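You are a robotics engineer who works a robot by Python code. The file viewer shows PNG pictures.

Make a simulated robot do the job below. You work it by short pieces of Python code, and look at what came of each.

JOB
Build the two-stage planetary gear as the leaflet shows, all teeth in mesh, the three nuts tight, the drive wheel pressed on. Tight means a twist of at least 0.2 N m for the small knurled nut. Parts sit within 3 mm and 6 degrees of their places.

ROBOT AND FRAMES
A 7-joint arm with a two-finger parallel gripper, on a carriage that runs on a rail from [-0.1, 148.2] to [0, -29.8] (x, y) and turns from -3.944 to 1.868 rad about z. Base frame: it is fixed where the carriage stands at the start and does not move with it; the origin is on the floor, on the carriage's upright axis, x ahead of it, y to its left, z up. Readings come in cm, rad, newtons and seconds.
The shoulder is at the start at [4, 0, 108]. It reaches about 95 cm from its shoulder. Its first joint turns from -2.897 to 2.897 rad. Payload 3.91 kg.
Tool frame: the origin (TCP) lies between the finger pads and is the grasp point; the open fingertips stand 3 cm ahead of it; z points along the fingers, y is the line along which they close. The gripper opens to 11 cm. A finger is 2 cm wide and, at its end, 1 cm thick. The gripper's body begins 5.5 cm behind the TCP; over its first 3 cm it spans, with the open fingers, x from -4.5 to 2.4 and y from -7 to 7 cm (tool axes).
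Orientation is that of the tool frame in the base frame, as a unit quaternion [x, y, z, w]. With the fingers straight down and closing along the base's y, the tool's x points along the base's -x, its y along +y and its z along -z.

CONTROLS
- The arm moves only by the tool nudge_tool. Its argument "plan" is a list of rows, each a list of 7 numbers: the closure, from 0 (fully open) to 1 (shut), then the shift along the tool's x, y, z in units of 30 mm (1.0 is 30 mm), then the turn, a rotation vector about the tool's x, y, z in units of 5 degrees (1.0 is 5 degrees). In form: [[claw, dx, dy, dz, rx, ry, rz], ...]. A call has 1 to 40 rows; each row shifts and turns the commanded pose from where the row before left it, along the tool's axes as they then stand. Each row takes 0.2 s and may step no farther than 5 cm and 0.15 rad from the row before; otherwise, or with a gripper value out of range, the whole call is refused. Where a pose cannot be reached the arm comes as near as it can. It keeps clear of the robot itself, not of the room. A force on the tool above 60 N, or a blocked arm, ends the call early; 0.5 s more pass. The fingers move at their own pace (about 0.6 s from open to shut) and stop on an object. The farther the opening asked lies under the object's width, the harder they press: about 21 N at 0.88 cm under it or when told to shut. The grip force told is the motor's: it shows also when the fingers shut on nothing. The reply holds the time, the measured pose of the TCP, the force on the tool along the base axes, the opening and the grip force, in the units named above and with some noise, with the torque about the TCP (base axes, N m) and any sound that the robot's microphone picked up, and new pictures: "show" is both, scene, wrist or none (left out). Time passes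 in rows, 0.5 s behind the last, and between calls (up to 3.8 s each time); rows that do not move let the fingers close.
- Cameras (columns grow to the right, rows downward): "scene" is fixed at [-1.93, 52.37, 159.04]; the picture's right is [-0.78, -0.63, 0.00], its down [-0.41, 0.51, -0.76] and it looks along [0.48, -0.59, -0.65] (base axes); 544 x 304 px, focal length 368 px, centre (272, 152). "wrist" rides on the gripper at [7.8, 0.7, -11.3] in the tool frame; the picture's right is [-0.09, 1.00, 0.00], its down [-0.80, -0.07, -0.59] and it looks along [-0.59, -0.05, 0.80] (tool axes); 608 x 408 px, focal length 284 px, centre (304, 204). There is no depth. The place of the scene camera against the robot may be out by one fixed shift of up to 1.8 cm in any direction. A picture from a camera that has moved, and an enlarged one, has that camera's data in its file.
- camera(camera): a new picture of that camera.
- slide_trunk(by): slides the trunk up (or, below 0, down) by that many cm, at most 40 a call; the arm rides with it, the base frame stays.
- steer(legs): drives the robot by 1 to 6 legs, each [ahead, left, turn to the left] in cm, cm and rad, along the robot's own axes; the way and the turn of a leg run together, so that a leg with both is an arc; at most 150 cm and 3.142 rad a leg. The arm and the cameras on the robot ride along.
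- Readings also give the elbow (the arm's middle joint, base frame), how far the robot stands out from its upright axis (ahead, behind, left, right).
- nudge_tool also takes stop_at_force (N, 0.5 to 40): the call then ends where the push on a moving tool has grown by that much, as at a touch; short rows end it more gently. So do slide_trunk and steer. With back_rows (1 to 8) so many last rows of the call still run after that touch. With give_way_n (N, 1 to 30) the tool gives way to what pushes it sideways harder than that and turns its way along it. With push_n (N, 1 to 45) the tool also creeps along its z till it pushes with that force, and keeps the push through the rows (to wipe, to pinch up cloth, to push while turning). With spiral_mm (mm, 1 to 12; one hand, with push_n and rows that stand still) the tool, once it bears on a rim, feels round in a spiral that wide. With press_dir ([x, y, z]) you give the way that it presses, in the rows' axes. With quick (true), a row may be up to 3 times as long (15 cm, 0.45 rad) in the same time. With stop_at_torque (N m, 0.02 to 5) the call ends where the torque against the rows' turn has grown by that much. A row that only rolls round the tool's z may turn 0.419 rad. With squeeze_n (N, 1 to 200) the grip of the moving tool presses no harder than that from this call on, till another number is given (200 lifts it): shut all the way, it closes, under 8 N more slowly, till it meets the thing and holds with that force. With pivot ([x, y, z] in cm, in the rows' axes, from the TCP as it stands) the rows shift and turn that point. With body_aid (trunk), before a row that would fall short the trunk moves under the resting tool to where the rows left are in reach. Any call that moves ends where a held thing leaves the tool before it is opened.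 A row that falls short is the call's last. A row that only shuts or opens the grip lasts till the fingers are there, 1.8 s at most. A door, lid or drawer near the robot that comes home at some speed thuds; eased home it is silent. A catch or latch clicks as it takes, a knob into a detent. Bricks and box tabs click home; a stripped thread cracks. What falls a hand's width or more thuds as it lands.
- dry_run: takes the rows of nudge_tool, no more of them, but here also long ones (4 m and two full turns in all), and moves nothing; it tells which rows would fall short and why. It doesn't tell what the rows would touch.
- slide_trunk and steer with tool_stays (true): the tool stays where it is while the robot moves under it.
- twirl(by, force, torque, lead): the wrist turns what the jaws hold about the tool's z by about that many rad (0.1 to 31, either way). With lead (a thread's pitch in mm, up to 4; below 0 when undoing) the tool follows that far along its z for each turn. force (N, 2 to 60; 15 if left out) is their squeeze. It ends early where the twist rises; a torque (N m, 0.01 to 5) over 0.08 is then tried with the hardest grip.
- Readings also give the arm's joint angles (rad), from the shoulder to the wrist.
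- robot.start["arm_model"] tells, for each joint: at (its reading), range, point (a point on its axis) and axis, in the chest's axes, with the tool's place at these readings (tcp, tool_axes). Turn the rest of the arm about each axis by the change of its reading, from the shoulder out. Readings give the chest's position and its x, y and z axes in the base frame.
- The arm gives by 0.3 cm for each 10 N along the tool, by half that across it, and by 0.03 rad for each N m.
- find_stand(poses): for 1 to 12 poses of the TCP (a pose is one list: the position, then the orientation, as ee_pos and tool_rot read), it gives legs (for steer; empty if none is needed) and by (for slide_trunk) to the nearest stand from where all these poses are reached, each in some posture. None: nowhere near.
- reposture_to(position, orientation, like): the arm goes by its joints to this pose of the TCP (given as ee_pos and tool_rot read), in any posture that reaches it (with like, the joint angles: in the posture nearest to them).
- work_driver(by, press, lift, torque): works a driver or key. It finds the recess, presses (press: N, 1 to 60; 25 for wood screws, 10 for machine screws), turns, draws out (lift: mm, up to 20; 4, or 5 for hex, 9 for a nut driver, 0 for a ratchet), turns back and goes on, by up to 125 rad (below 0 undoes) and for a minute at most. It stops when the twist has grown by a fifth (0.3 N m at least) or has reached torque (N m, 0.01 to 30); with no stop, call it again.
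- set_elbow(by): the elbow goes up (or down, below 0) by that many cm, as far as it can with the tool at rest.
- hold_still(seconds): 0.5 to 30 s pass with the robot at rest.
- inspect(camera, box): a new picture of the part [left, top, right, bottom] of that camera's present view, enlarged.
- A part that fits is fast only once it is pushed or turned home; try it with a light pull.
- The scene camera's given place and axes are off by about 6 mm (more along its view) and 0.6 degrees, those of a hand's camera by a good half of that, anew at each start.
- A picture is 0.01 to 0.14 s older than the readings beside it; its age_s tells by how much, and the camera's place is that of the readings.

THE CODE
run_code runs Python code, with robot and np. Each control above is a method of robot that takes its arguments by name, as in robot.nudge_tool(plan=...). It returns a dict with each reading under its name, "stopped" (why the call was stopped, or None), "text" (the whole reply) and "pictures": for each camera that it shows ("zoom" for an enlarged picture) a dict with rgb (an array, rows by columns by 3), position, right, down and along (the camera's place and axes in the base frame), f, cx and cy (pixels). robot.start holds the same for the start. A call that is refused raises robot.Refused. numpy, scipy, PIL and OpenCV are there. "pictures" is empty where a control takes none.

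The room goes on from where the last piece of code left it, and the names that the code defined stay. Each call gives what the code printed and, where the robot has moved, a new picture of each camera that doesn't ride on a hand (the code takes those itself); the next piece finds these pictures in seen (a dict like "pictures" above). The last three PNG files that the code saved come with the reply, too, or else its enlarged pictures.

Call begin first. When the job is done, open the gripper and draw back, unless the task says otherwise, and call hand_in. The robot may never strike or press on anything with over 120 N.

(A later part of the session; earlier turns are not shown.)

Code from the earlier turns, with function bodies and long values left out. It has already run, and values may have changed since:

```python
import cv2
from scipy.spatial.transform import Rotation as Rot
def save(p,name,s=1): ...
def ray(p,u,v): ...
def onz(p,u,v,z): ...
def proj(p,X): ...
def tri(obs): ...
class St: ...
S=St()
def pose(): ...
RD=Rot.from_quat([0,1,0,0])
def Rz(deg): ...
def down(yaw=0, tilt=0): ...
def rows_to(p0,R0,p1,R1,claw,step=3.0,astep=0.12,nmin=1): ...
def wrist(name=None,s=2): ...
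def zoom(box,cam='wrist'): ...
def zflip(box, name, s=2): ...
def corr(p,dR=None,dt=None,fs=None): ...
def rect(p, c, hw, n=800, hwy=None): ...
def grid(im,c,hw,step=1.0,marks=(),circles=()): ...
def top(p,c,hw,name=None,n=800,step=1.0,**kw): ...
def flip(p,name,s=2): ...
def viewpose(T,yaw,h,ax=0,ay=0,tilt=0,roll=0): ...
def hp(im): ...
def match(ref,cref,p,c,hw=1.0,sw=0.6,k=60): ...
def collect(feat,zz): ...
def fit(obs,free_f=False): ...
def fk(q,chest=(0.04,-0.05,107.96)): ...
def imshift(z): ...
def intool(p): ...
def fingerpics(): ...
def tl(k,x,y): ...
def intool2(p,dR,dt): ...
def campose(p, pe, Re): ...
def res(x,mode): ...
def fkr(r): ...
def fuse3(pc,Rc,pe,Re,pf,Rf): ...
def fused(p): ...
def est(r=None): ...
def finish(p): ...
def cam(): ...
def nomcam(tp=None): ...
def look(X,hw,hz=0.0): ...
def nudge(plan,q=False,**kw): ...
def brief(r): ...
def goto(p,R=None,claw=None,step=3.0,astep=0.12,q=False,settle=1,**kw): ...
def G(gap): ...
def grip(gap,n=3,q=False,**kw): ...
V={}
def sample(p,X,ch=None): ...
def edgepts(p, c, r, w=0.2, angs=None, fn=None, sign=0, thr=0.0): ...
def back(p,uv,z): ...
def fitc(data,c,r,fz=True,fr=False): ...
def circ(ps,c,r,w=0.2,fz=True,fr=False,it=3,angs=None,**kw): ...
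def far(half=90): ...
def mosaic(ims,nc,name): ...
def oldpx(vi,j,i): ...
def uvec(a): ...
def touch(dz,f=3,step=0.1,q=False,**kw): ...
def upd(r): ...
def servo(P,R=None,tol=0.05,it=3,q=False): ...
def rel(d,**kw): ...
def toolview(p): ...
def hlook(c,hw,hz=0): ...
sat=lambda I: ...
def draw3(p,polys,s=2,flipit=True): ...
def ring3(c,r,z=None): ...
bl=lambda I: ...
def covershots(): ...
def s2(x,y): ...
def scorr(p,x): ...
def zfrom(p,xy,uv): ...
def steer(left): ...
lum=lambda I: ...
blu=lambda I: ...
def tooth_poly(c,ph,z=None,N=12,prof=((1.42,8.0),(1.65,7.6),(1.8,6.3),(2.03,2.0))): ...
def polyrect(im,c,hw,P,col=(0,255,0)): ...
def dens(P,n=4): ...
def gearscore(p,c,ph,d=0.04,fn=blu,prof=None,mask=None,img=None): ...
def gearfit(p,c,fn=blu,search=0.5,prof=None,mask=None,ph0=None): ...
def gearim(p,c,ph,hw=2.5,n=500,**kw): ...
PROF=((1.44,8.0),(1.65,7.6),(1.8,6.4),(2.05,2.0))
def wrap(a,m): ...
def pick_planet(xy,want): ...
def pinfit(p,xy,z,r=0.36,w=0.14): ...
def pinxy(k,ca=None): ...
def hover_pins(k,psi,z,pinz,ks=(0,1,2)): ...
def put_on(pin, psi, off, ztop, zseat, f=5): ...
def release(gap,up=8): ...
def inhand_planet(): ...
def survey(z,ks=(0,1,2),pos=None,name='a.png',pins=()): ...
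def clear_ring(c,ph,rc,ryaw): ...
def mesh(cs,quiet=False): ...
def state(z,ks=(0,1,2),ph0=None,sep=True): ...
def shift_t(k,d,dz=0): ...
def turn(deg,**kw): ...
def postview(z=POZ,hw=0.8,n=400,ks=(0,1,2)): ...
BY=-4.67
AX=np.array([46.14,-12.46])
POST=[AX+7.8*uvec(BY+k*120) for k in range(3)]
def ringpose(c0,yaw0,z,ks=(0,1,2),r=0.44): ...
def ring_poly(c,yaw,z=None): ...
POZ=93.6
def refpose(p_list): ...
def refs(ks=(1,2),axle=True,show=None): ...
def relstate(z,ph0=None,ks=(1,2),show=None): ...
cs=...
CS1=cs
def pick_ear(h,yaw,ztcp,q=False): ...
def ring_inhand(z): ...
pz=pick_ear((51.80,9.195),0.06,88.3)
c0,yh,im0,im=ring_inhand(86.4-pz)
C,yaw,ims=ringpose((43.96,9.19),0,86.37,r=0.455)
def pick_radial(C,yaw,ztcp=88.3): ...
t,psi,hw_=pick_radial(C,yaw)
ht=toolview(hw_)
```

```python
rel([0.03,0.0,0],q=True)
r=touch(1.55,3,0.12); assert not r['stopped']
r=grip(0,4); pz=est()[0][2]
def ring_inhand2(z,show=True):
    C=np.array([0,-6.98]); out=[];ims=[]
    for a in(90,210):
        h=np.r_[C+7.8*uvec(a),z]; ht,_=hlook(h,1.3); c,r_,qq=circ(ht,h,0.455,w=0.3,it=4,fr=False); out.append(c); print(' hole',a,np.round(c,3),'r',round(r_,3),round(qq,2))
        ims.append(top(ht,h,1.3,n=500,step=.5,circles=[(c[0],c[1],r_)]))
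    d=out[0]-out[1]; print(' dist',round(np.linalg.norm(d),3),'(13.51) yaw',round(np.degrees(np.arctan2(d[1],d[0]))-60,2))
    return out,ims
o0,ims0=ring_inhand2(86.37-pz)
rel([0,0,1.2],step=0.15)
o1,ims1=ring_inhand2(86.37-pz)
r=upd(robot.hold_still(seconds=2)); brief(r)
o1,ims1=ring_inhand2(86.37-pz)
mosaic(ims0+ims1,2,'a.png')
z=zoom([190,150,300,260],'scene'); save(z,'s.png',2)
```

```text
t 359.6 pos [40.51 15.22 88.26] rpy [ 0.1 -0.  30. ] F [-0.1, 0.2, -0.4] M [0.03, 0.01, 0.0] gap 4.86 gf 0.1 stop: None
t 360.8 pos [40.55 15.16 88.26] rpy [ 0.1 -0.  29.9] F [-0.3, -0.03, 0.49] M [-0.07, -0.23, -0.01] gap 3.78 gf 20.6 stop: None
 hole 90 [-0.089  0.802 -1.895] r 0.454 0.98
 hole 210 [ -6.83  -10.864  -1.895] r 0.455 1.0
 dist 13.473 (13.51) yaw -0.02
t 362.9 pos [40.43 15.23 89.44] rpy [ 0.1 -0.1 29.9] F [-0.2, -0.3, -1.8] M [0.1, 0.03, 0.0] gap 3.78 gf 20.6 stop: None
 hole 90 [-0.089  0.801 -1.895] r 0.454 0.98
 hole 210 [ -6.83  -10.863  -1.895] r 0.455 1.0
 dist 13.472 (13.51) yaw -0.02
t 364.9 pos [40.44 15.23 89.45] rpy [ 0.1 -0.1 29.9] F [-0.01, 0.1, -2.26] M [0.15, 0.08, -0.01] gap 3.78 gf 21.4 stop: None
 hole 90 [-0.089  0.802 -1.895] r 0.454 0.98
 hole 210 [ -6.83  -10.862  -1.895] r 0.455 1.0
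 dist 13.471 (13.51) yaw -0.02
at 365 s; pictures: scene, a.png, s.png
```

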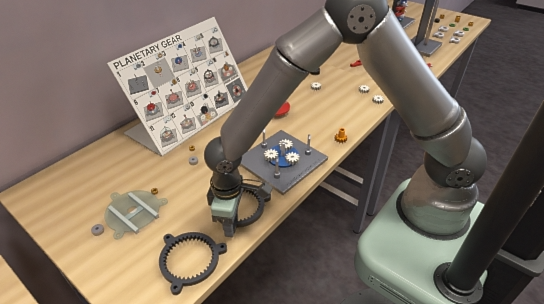

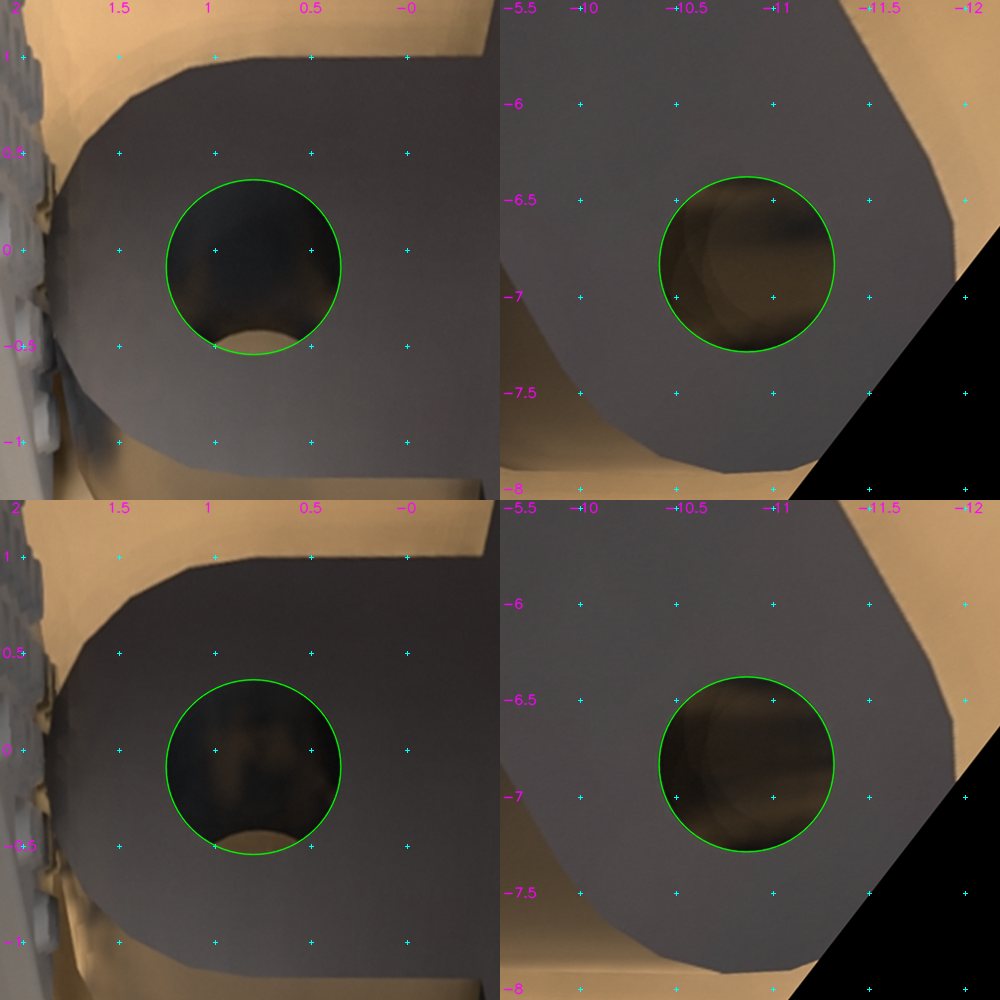

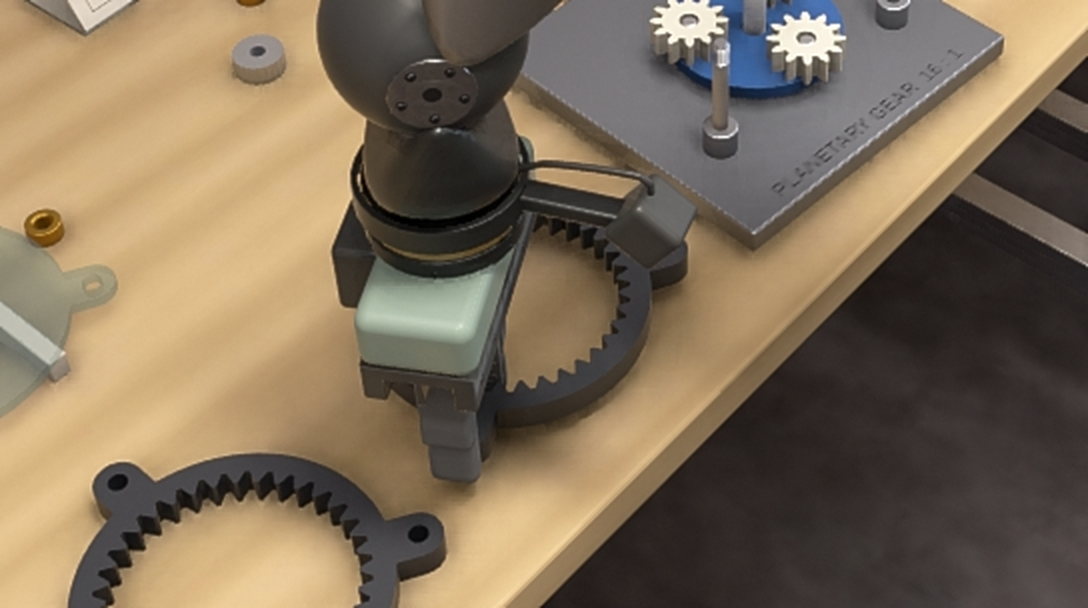

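```python
RH=dict(c=np.array([-0.07,-7.0]),yaw=0.0,top=-1.93)
def ring_target(RH):
    psi=BY+30-RH['yaw']; return AX-Rz(psi).apply([*RH['c'],0])[:2],psi
def true_tool(x):
    # tool pose after a camera fix x
    p,R=est(); o=nomcam()['position']; D=Rot.from_rotvec(x[:3])
    return o+x[3:]+D.apply(p-o), D*R
def ring_err(RH,x):
    p,R=true_tool(x); Rh=R*RD.inv(); out=[]
    for k,a in((1,90),(2,210),(0,330)):
        h=p+Rh.apply([*(RH['c']+7.8*uvec(a+RH['yaw'])),RH['top']-1.4]); out.append(np.r_[h[:2]-POST[k],h[2]])
    return np.round(out,3)
t,psi=ring_target(RH); print(t,psi)
goto([S.cmd[0][0],S.cmd[0][1],100],step=1.5,q=True)
goto([*t,100],down(psi),step=1.5,q=True)
servo([*t,99.6],down(psi),tol=0.04,it=4)
sh=[]; fix,x=refs((1,2),False,sh); print(ring_err(RH,x)); mosaic(sh,2,'a.png')
flip(cam(),'b.png')
```

```text
[43.20845184 -6.10304119] 25.33
t 372.1 pos [43.25 -6.1  99.62] rpy [ 0.1  0.1 25.5] F [-0.2, 0.5, -2.2] M [0.13, 0.06, -0.02] gap 3.78 gf 20.9 stop: None
post 1 poor 0.6049382716049383
pose fix [-0.    0.01 -0.05] [-0.05  -0.009 -0.011] res 0.0
[[-2.3000e-02 -1.8000e-02  9.6276e+01]
 [ 1.1000e-02 -2.1000e-02  9.6279e+01]
 [-4.0000e-03  1.0000e-02  9.6244e+01]]
at 372 s; pictures: scene, a.png, b.png
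```

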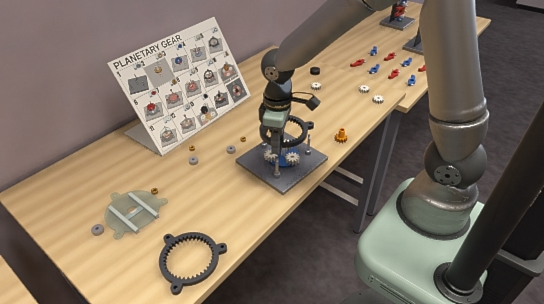

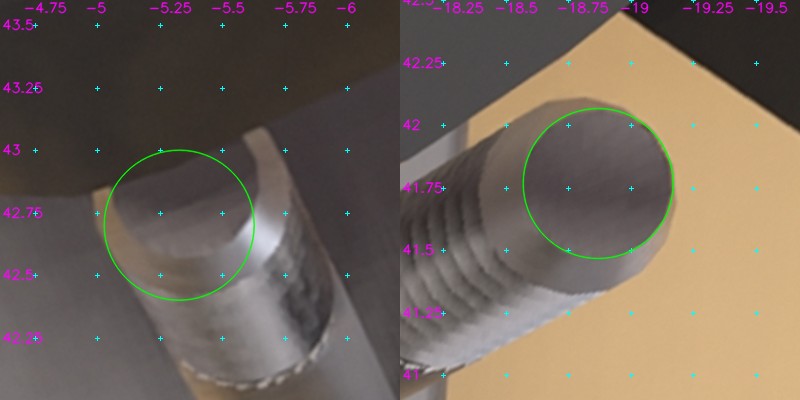

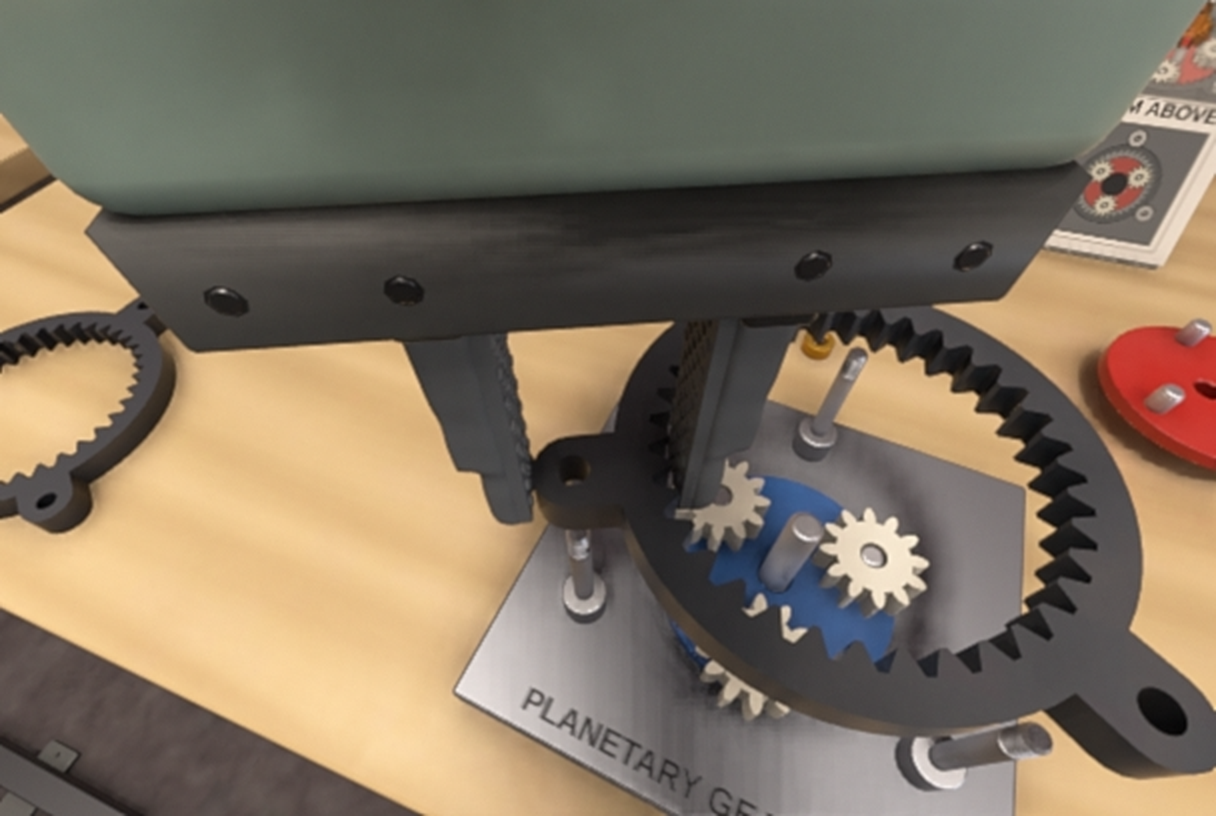

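```python
rel([0,0,1.0],q=True,settle=2)
sh=[]; fix,x=refs((0,1,2),False,sh); print(ring_err(RH,x)); mosaic(sh,3,'a.png')
pt,Rt=true_tool(x); pe,Re=est(); print('true-est',np.round(pt-pe,3),np.round(np.degrees((Rt*Re.inv()).as_rotvec()),2),'est-cmd',np.round(pe-S.cmd[0],3))
```

```text
pose fix [-0.   -0.04  0.01] [-0.023 -0.017  0.   ] res 0.004
[[-4.2000e-02  3.0000e-03  9.7239e+01]
 [ 8.0000e-03 -0.0000e+00  9.7244e+01]
 [-1.4000e-02  4.4000e-02  9.7206e+01]]
true-est [-0.015 -0.017  0.005] [-0.   -0.04  0.01] est-cmd [-0.098  0.084 -0.149]
at 373 s; pictures: scene, a.png
```

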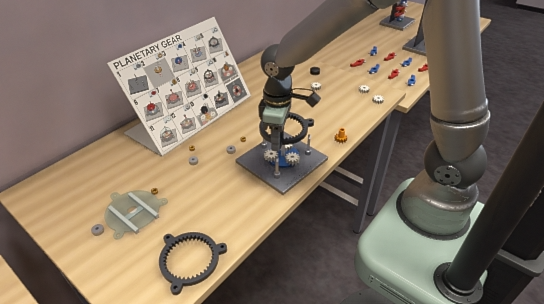

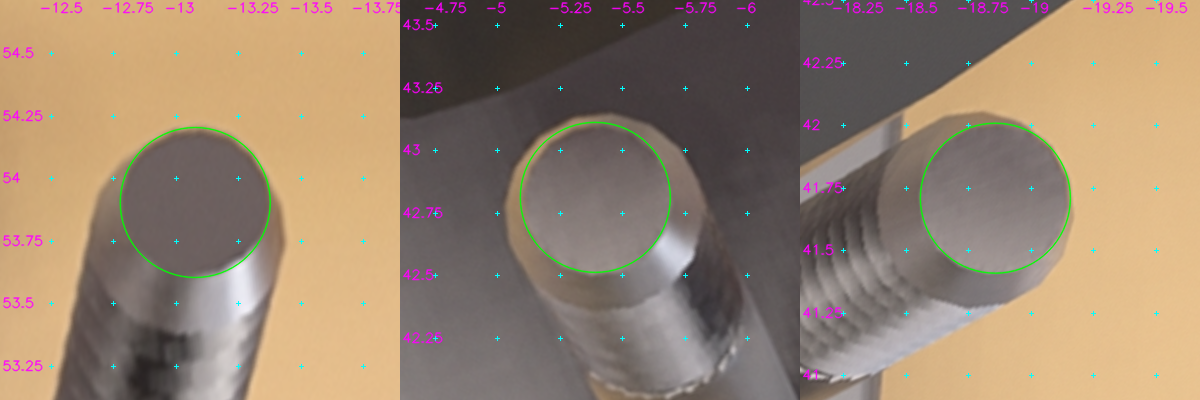

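```python
rel([0,0,-3.2],step=0.8,q=True)
servo([t[0]+0.015,t[1]+0.0,97.3],down(psi),tol=0.035,it=4)
print(ring_err(RH,np.zeros(6)))
r=touch(2.0,4,0.07)
o1,ims1=ring_inhand2(-1.93); mosaic(ims1,2,'a.png')
z=zoom([230,115,340,195],'scene'); save(z,'s.png',2)
```

```text
t 377.0 pos [43.25 -6.12 97.37] rpy [-0.1 -0.  25.6] F [0.8, -0.4, -2.5] M [0.17, 0.06, -0.03] gap 3.78 gf 21.2 stop: None
[[ 4.4000e-02 -1.9000e-02  9.4035e+01]
 [ 9.7000e-02 -2.3000e-02  9.4052e+01]
 [ 7.4000e-02  2.5000e-02  9.4053e+01]]
t 383.1 pos [43.2  -5.99 95.29] rpy [-0.1  0.  25.5] F [-0.4, 0.1, -2.0] M [0.12, 0.03, -0.03] gap 3.78 gf 21.1 stop: None
 hole 90 [-0.084  0.822 -1.93 ] r 0.441 0.79
 hole 210 [ -6.87  -10.977  -1.93 ] r 0.399 0.88
 dist 13.611 (13.51) yaw 0.09
at 383 s; pictures: scene, a.png, s.png
```

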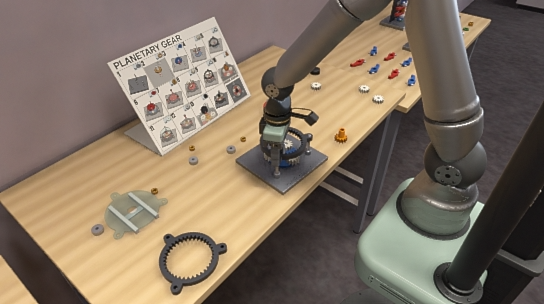

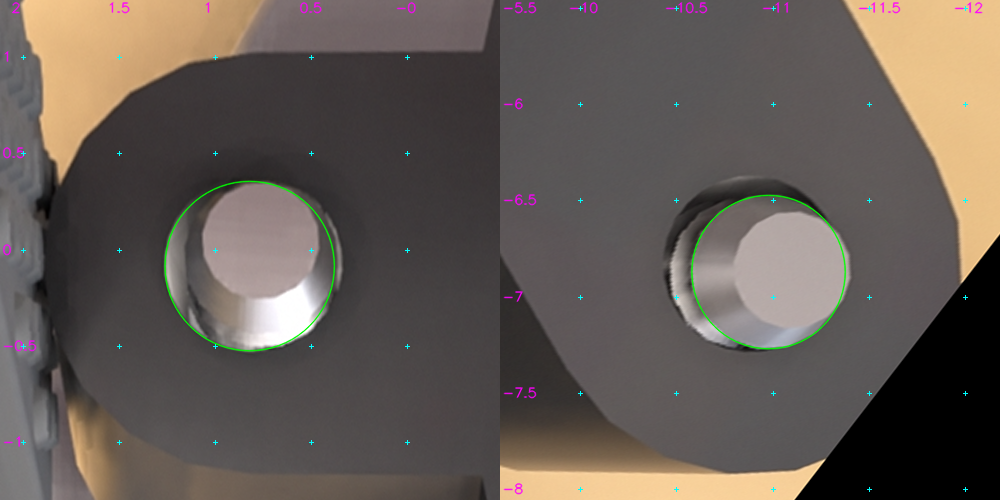

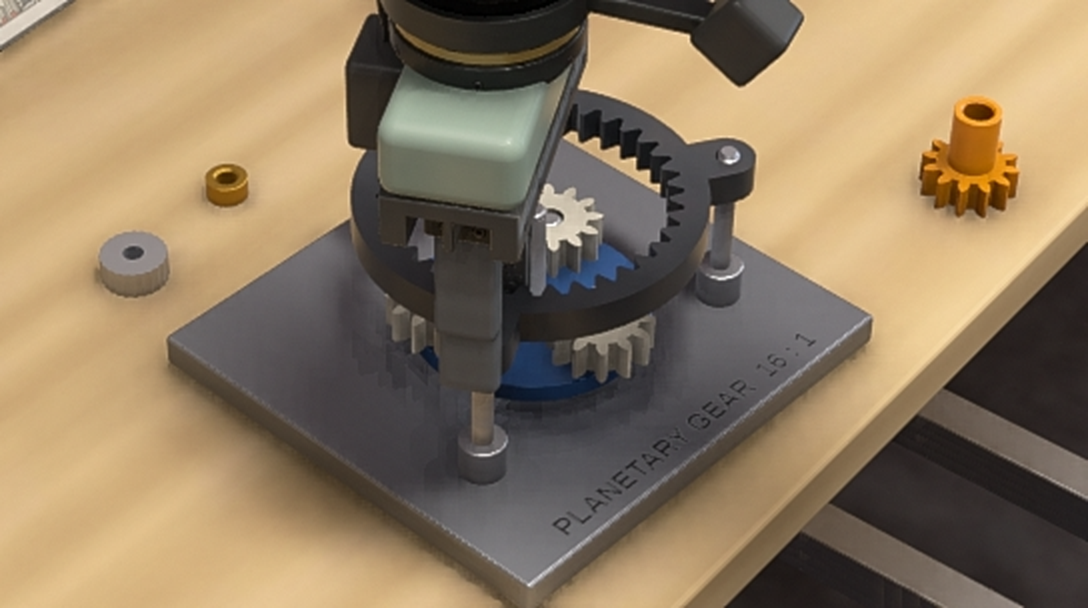

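```python
r=touch(2.4,4,0.08)
p=look([*AX,89.5],6); flip(p,'a.png')
```

```text
t 389.3 pos [43.27 -5.94 92.96] rpy [ 0.1 -0.1 25.6] F [0.5, -0.2, -3.0] M [0.16, 0.06, 0.0] gap 3.78 gf 20.9 stop: None
at 389 s; pictures: scene, a.png
```

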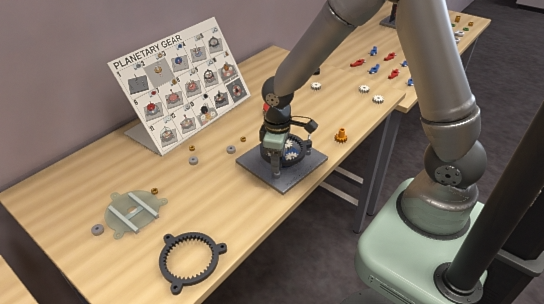

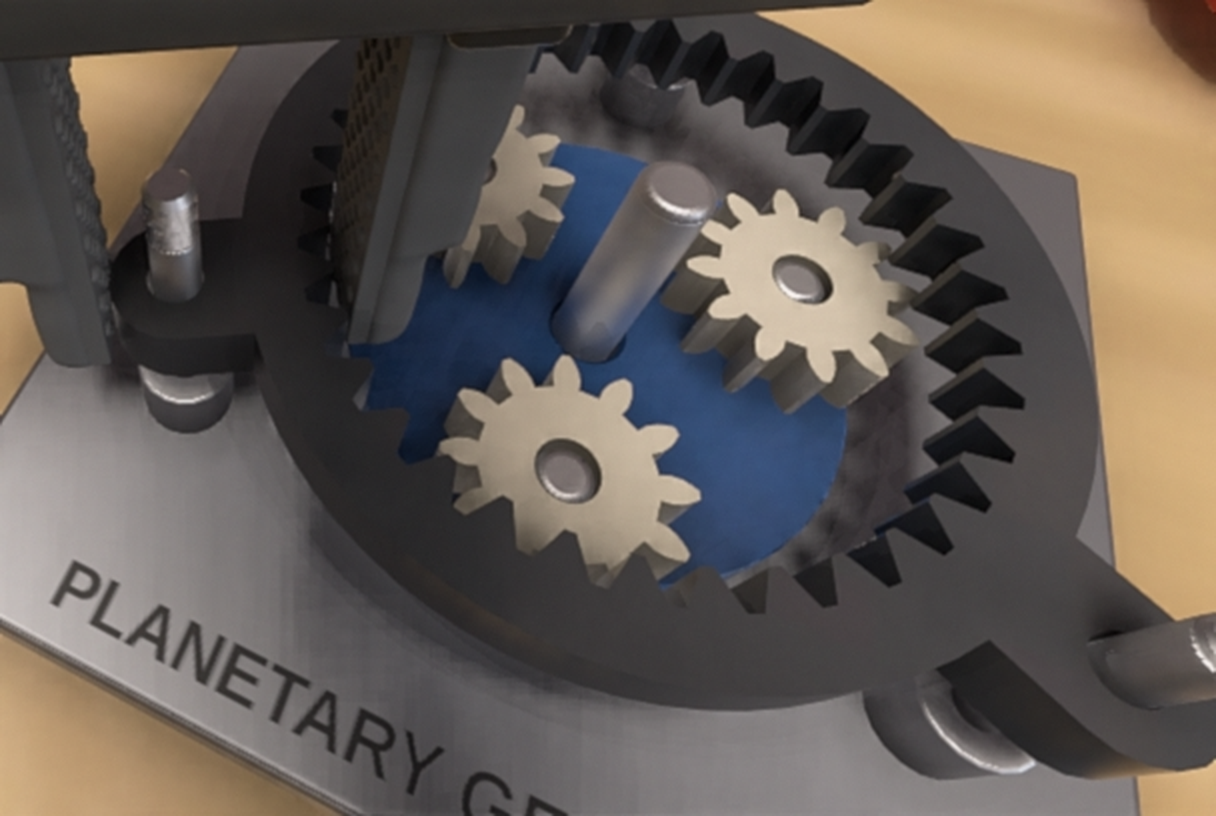

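```python
def refs_planets(CS,z,ks=(1,2),posts=(1,)):
    L=[]
    for k in ks:
        X=CS[k][0]; pp=look(X,1.2); c,r_,qq=circ(pp,X,0.535,w=0.25,it=4,fr=True); print(' planet',k,np.round(c-X,3),round(qq,2))
        if qq>0.8: L.append((pp,c,X))
    for k in posts:
        X=np.r_[POST[k],POZ]; pp=look(X,1); c,r_,qq=circ(pp,X,0.3,w=0.2,it=4,fr=True); print(' post',k,np.round(c-X,3),round(qq,2))
        if qq>0.8: L.append((pp,c,X))
    fix,s=refpose(L); print('pose fix',np.round(np.degrees(s.x[:3]),2),np.round(s.x[3:],3),'res',np.round(np.abs(s.fun[:-6]).max()*0.01,3))
    return fix,s.x
def ring_clear(RH,x,CS):
    p,R=true_tool(x); Rh=R*RD.inv(); c=(p+Rh.apply([*RH['c'],RH['top']-1.4]))[:2]; yaw=Rh.as_euler('xyz',degrees=True)[2]-30+RH['yaw']
    print('ring off',np.round(c-AX,3),'yaw',round(yaw-BY,2),'clear',[round(clear_ring(CS[k][0],CS[k][1],c,yaw),3) for k in range(3)])
    return c-AX,yaw-BY
fix,x=refs_planets(CS1,89.3); print(ring_err(RH,x)); ring_clear(RH,x,CS1)
```

```text
planet 1 [0.064 0.118 0.   ] 0.96
 planet 2 [0.088 0.116 0.   ] 0.92
 post 1 [0.059 0.128 0.   ] 0.9
pose fix [-0.01  0.03 -0.11] [-0.042 -0.106 -0.025] res 0.004
[[1.7000e-02 5.1000e-02 8.9598e+01]
 [4.6000e-02 4.9000e-02 8.9569e+01]
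 [3.4000e-02 7.5000e-02 8.9583e+01]]
ring off [0.032 0.058] yaw 0.12 clear [0.065, -0.002, -0.052]
at 389 s; pictures: 610_zoom.png, 611_zoom.png, 612_zoom.png
```

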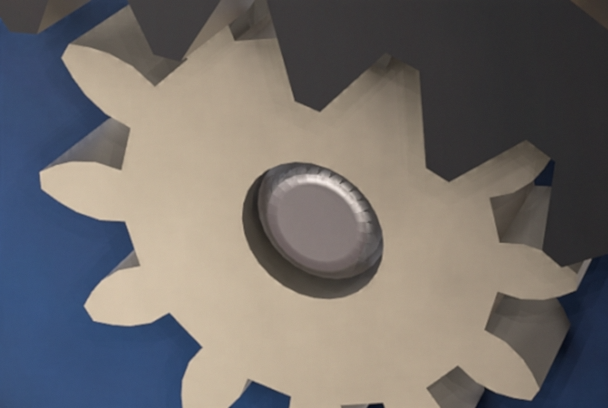

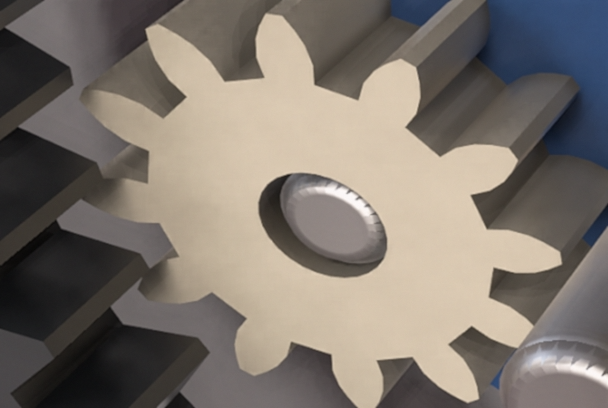

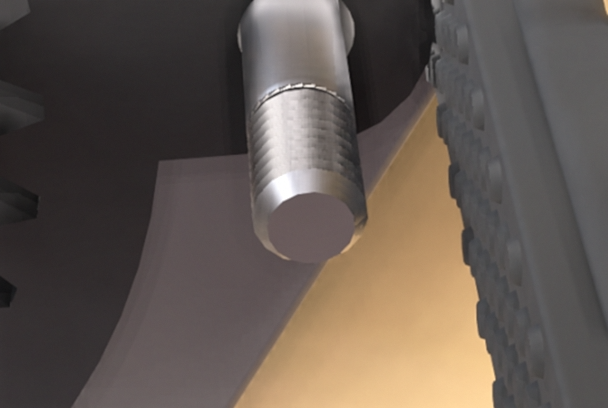

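```python
for i in range(4):
    fix,x=refs_planets(CS1,89.3); d,dy=ring_clear(RH,x,CS1)
    tgt=np.array([-0.008,-0.02])
    if np.abs(d-tgt).max()<0.025: break
    goto(S.cmd[0]+np.r_[(tgt-d)*0.8,-0.04],Rz(-dy*0.5)*S.cmd[1],q=True,settle=2)
r=touch(1.9,4,0.05)
p=look([*AX,89.3],6); flip(p,'a.png')
```

```text
planet 1 [0.064 0.118 0.   ] 0.96
 planet 2 [0.088 0.116 0.   ] 0.96
 post 1 [0.059 0.129 0.   ] 0.9
pose fix [-0.01  0.03 -0.11] [-0.041 -0.106 -0.026] res 0.004
ring off [0.033 0.058] yaw 0.12 clear [0.064, -0.002, -0.052]
 planet 1 [0.046 0.041 0.   ] 0.95
 planet 2 [0.064 0.034 0.   ] 0.92
 post 1 [0.047 0.044 0.   ] 0.91
pose fix [-0.    0.03 -0.04] [-0.034 -0.036 -0.014] res 0.005
ring off [-0.    -0.084] yaw 0.11 clear [-0.033, -0.026, 0.059]
 planet 1 [0.031 0.064 0.   ] 0.96
 planet 2 [0.034 0.066 0.   ] 0.95
 post 1 [0.028 0.044 0.   ] 0.92
pose fix [-0.01  0.02 -0.03] [-0.039 -0.049  0.023] res 0.005
ring off [ 0.    -0.057] yaw 0.12 clear [-0.009, -0.001, 0.053]
 planet 1 [0.03 0.06 0.  ] 0.96
 planet 2 [0.034 0.062 0.   ] 0.92
 post 1 [0.026 0.04  0.   ] 0.91
pose fix [-0.01  0.02 -0.04] [-0.037 -0.044  0.022] res 0.005
ring off [ 0.002 -0.051] yaw 0.12 clear [-0.004, 0.005, 0.048]
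t 398.9 pos [43.17 -5.94 91.4 ] rpy [ 0.1 -0.  25.5] F [0.7, -0.7, -1.8] M [0.11, 0.1, -0.03] gap 3.78 gf 20.8 stop: stopped in row 32: the force on the tool changed by as much as was asked; the commanded pose now lies on the row's line, as far along as the tool got
    stopped in row 32: the force on the tool changed by as much as was asked; the commanded pose now lies on the row's line, as far along as the tool got
at 399 s; pictures: scene, a.png
```

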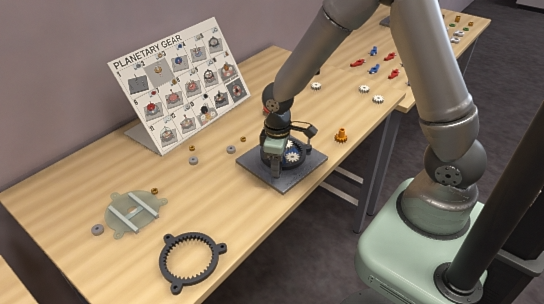

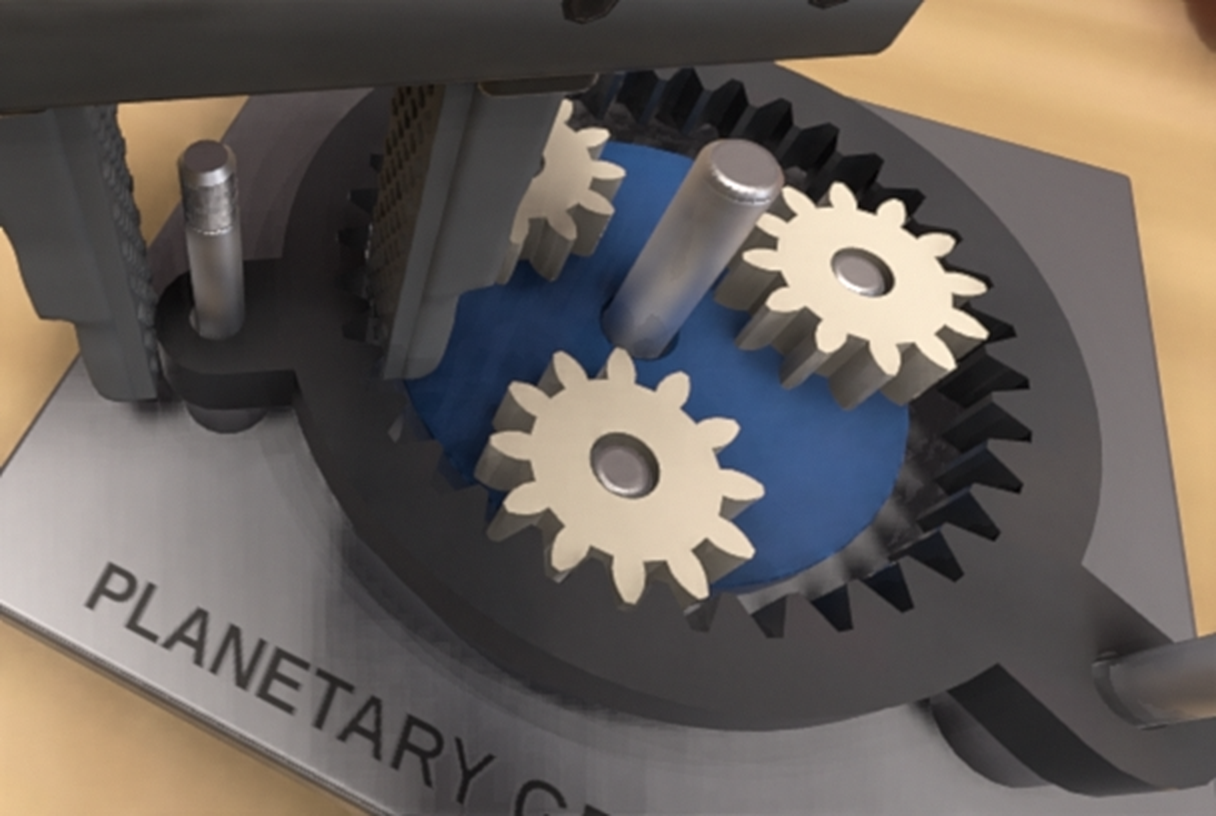

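```python
r=touch(0.3,6,0.05)
release(4.7,9)
goto([AX[0]-0.3,AX[1],98.5],down(BY),claw=0,q=True)
CS1,im=relstate(89.3,10,ks=(0,1,2)); save(im,'a.png')
z=zoom([230,115,340,195],'scene'); save(z,'s.png',2)
```

```text
t 400.7 pos [43.18 -6.   91.4 ] rpy [ 0.1  0.  25.4] F [-0.5, -0.5, -1.8] M [0.13, 0.05, -0.03] gap 3.78 gf 21.5 stop: stopped in row 6: the force on the tool changed by as much as was asked; the commanded pose now lies on the row's line, as far along as the tool got
    stopped in row 6: the force on the tool changed by as much as was asked; the commanded pose now lies on the row's line, as far along as the tool got
post 0 poor 0.6436781609195402
pose fix [-0.01  0.01 -0.06] [-0.023 -0.03  -0.038] res 0.0
 planet 0 r 3.589 ang 55.87 ph 10.25 err 0.99 clear 0.024 score 0.97
 planet 1 r 3.575 ang 56.08 ph 8.96 err 0.12 clear 0.054 score 0.97
 planet 2 r 3.617 ang 54.72 ph 10.96 err -0.59 clear 0.026 score 0.97
 centre off [-0.013 -0.023]
at 406 s; pictures: scene, a.png, s.png
```

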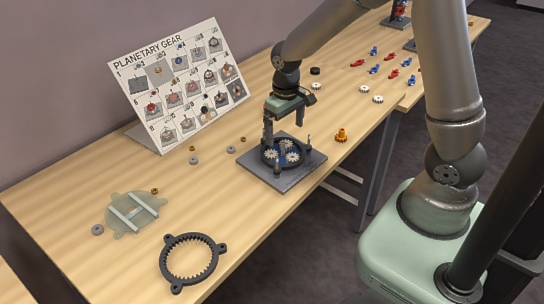

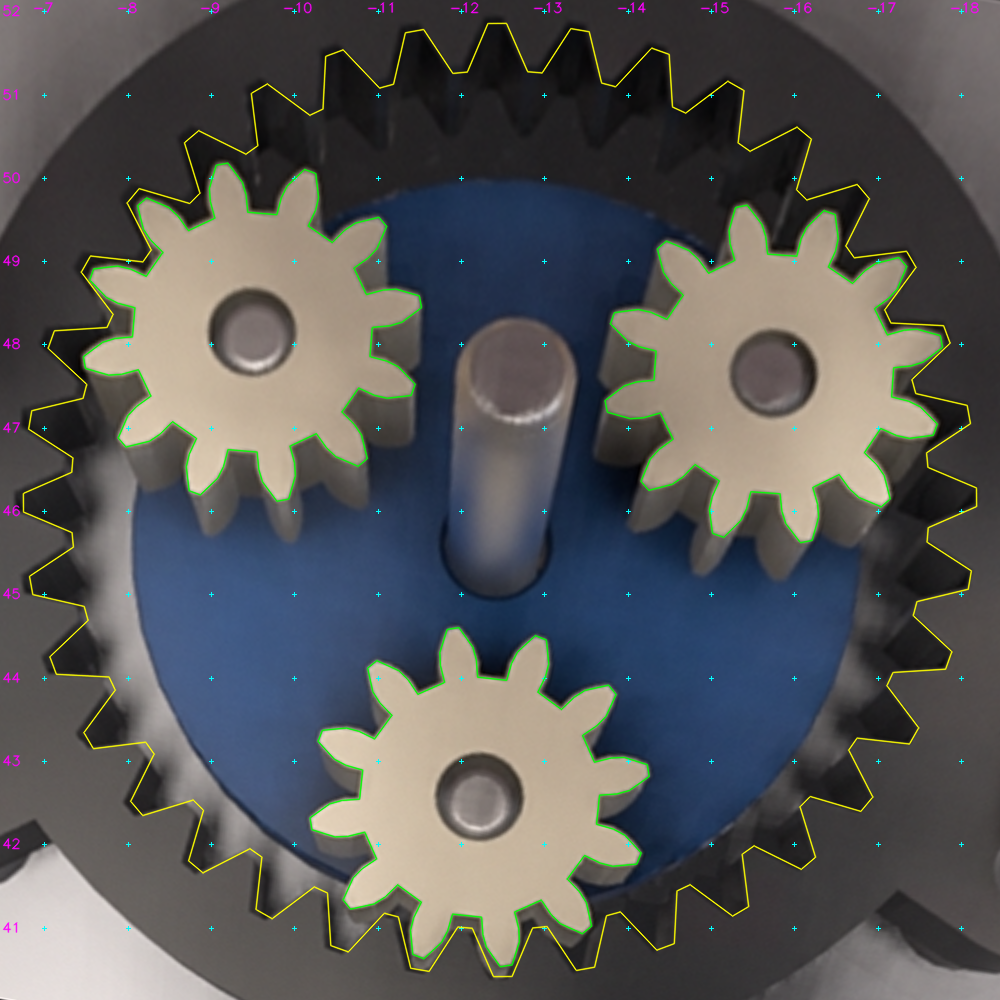

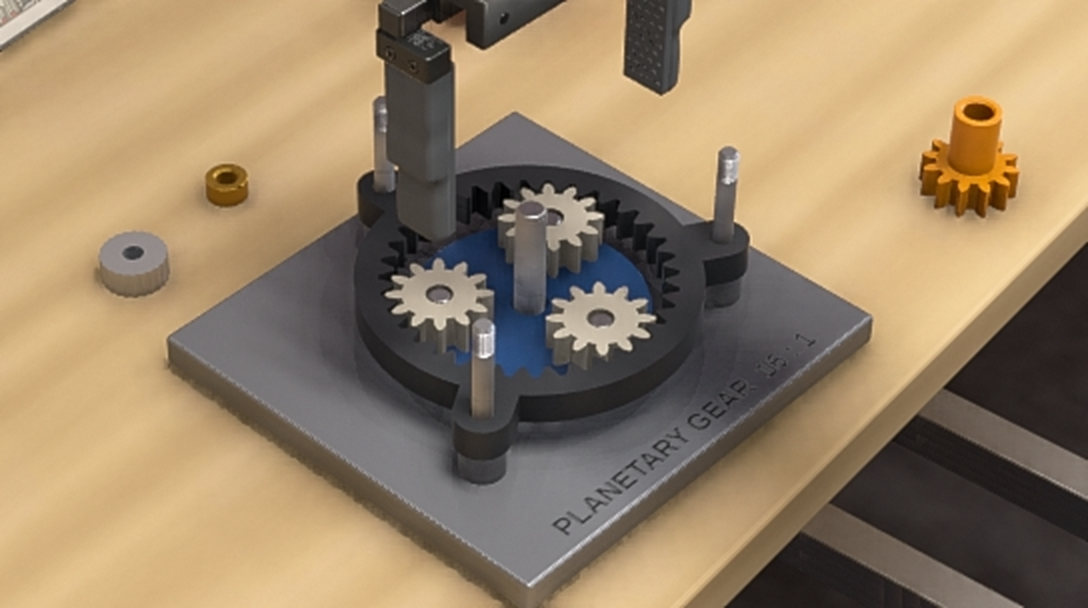

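```python
goto([46,-20,103],down(0),q=True)
goto([63,-31.7,99],down(0),q=True)
V['red2']=look([64,-31.8,87.3],5.5,1.4)
goto([58,-31.7,99],down(0),q=True)
V['red3']=look([64,-31.8,87.3],5.5,1.4)
rd=lambda I:(I[...,0]-I[...,1])/(I.sum(-1)+20)
cr,rr,qq=circ([V['red2'],V['red3']],[64,-31.8,87.3],4.7,w=0.6,fz=False,fn=rd,sign=-1,angs=far(70),it=6); print('red',cr,rr,qq)
print(circ([V['red2'],V['red3']],cr,4.7,w=0.2,fz=False,fr=True,fn=rd,sign=-1,angs=far(70),it=3))
top(V['red2'],cr,5.5,'a.png',n=900,circles=[(cr[0],cr[1],rr)])
print(robot.dry_run(plan=rows_to(*S.cmd,[48,-31.8,95],down(0,-50),0))['text'])
```

```text
red [ 64.11227742 -31.91905541  87.40751951] 4.662049682775757 0.9473684210526315
(array([ 64.10217627, -31.91668447,  87.35572436]), 4.7, 0.9578947368421052)
every row is in reach
at 410 s; pictures: scene, a.png
```

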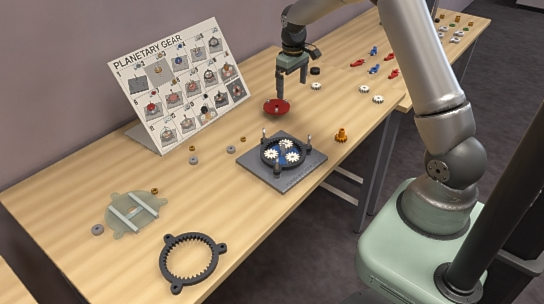

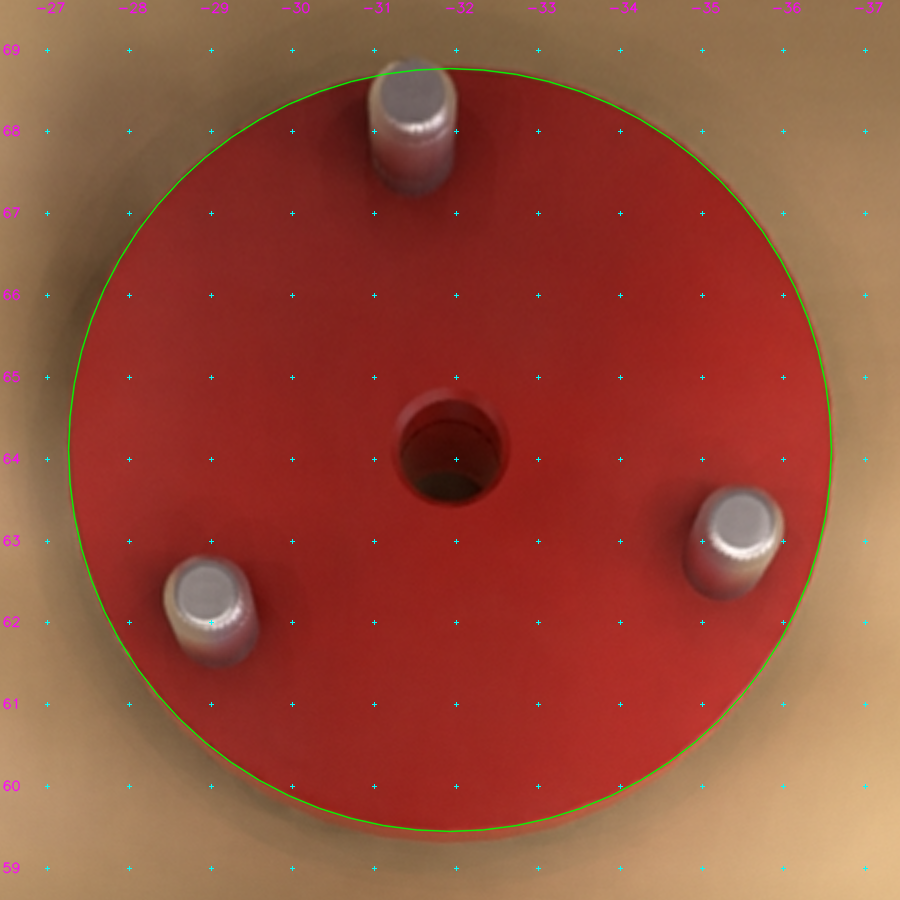

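```python
goto([52,-31.8,100],down(0,-30),q=True)
goto([49,-31.8,95],down(0,-50))
p=look([63.5,-31.92,85.5],4,2.5); V['redlow']=p
RC=np.array([64.1,-31.92])
im=draw3(p,[tooth_poly([*RC,85.0],7.4,prof=PROF)]+[ring3(RC+3.6*uvec(7.4+120*k),0.33,88.6) for k in range(3)])
im=(255*(im/255.)**0.6).astype(np.uint8); save(im,'a.png')
p=look([62.5,-31.92,85.2],2,0.3); V['redlow2']=p
im=top(p,[63,-31.92,85.0],2.6,n=900,step=.5); im=(255*(im/255.)**0.6).astype(np.uint8); save(polyrect(im,[63,-31.92],2.6,tooth_poly([*RC,85.0],7.4,prof=PROF)),'b.png')
```

```text
t 412.8 pos [ 48.91 -31.77  94.96] rpy [  0.1 -50.   -0.5] F [0.4, 0.2, 0.2] M [0.01, -0.01, 0.01] gap 10.97 gf 0.0 stop: None
at 413 s; pictures: scene, a.png, b.png
```

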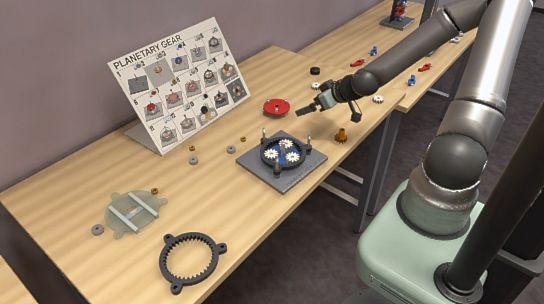

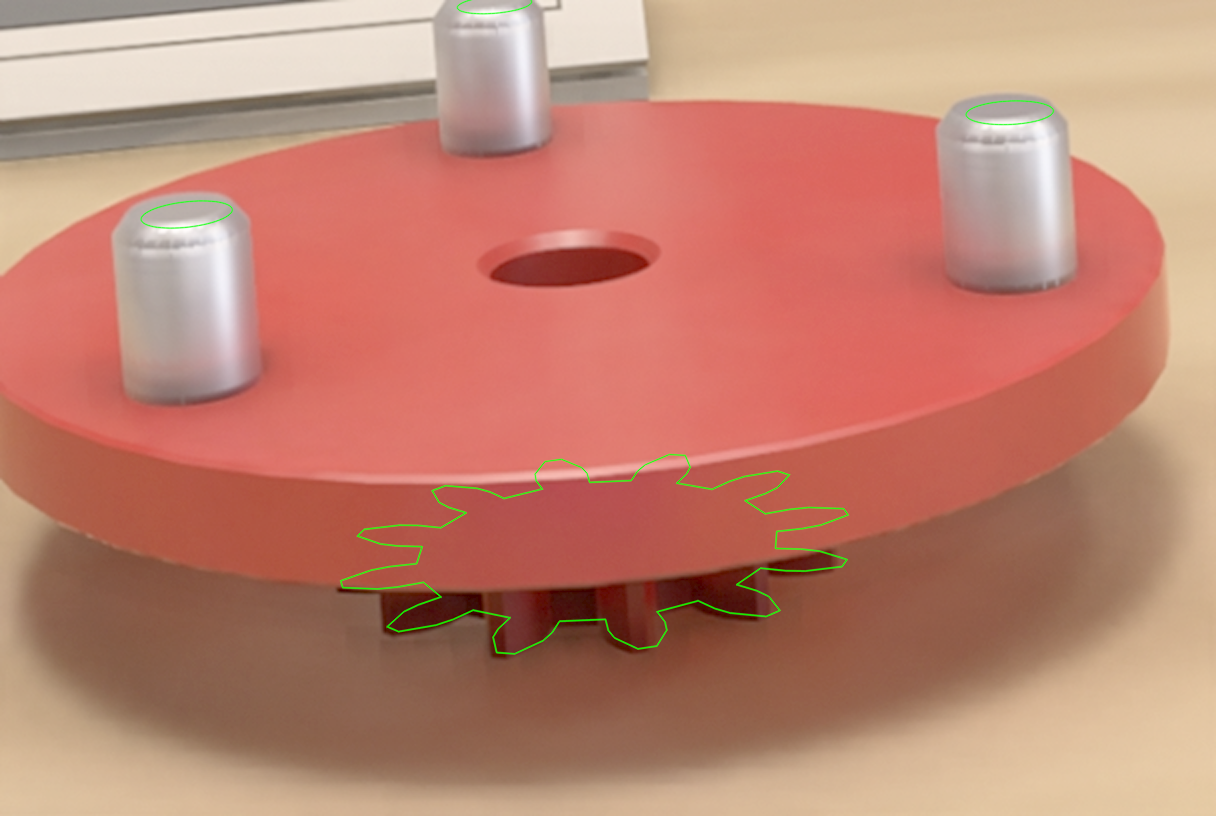

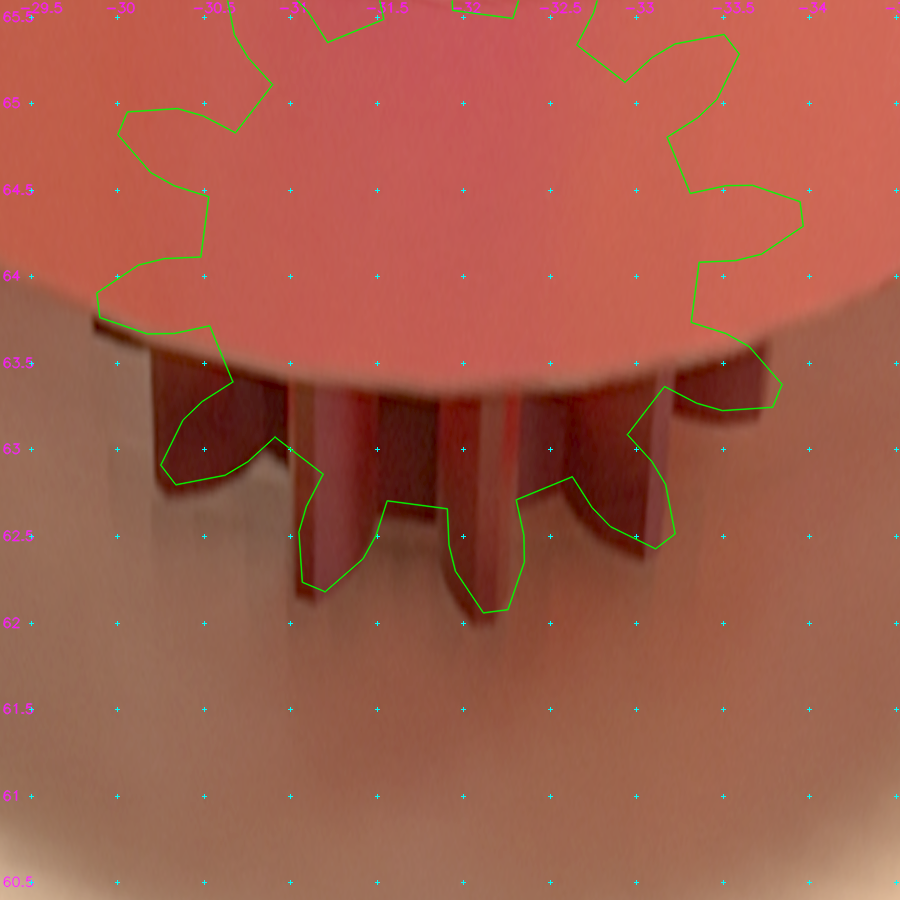

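```python
def clear_gear(c1,ph1,c2,ph2):
    A=(tooth_poly([*c1[:2],0],ph1,prof=PROF)[:,:2]-c1[:2]).astype(np.float32); B=(tooth_poly([*c2[:2],0],ph2,prof=PROF)[:,:2]-c1[:2]).astype(np.float32)
    return min(min(-cv2.pointPolygonTest(A,(float(x),float(y)),True) for x,y in B),min(-cv2.pointPolygonTest(B,(float(x),float(y)),True) for x,y in A))
def sun_clear(c,s,CS): return [round(clear_gear(np.array(c),s,CS[k][0],CS[k][1]),3) for k in range(3)]
best=max((min(sun_clear(AX+[dx,dy],s,CS1)),round(dx,2),round(dy,2),s) for dx in np.arange(-.04,.041,.02) for dy in np.arange(-.06,.041,.02) for s in np.arange(24.5,27.6,0.5)); print(best)
print(sun_clear(AX,25.85,CS1))
goto([52,-31.8,101],down(0,-30),q=True)
psi0=BY-(55.85-7.4)
goto([*RC,99],down(psi0),claw=0,q=True)
servo([*RC,92],down(psi0))
p=look([*RC,87.35],5); c,rr,qq=circ(p,[*RC,87.35],4.68,w=0.25,fn=rd,sign=-1,angs=far(60),it=3); print(c,rr,qq)
servo([*c[:2],90.9],down(psi0),q=True)
r=touch(1.2,3,0.12); assert not r['stopped']
r=grip(0,4); pz=est()[0][2]
rel([0,0,1.5],step=0.5,q=True); rel([0,0,9.5])
zt=87.35-pz
ht,hw_=hlook([0,0,zt],5)
c,rr,qq=circ(ht,[0,0,zt],4.65,w=0.3,angs=np.r_[-60:61:3],fn=rd,sign=-1); print(c,rr,qq)
top(ht,c,5.2,'a.png',n=900,step=1,circles=[(c[0],c[1],rr),(c[0],c[1],0.755)]+[(*(c[:2]+3.6*uvec(60.5+120*k)),0.5) for k in range(3)])
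ims=[]
for k in range(3):
    X=np.r_[c[:2]+3.6*uvec(60.5+120*k),zt+1.28]; h2,_=hlook(X,1); ims.append(top(h2,X,.8,n=400,step=.25,circles=[(X[0],X[1],0.33)]))
h2,_=hlook(c,1); ims.append(top(h2,c,.8,n=400,step=.25,circles=[(c[0],c[1],0.755)]))
mosaic(ims,2,'b.png')
```

```text
(0.047, np.float64(-0.04), np.float64(-0.06), np.float64(26.0))
[0.052, -0.004, 0.015]
t 417.6 pos [ 64.13 -31.93  91.98] rpy [ -0.1  -0.1 -53.2] F [0.6, 0.3, -0.5] M [-0.03, 0.03, 0.0] gap 10.97 gf 0.0 stop: None
[ 64.18688153 -31.87636207  87.35      ] 4.658439170601532 0.9
t 421.9 pos [ 64.08 -31.89  89.66] rpy [ -0.1  -0.  -53.2] F [-0.7, -0.2, 0.1] M [-0.03, 0.02, -0.01] gap 10.97 gf 0.1 stop: None
t 423.1 pos [ 64.05 -31.9   89.61] rpy [ -0.1  -0.  -53.2] F [-0.1, 0.07, 0.07] M [0.02, 0.01, 0.02] gap 9.38 gf 20.2 stop: None
t 425.3 pos [ 64.1  -31.86 100.73] rpy [ -0.1  -0.  -53.3] F [0.0, 0.1, -1.8] M [-0.01, 0.05, 0.02] gap 9.38 gf 21.3 stop: None
[-0.10203708 -0.00487237 -2.26456515] 4.6488894671199885 0.9047619047619048
at 425 s; pictures: scene, a.png, b.png
```

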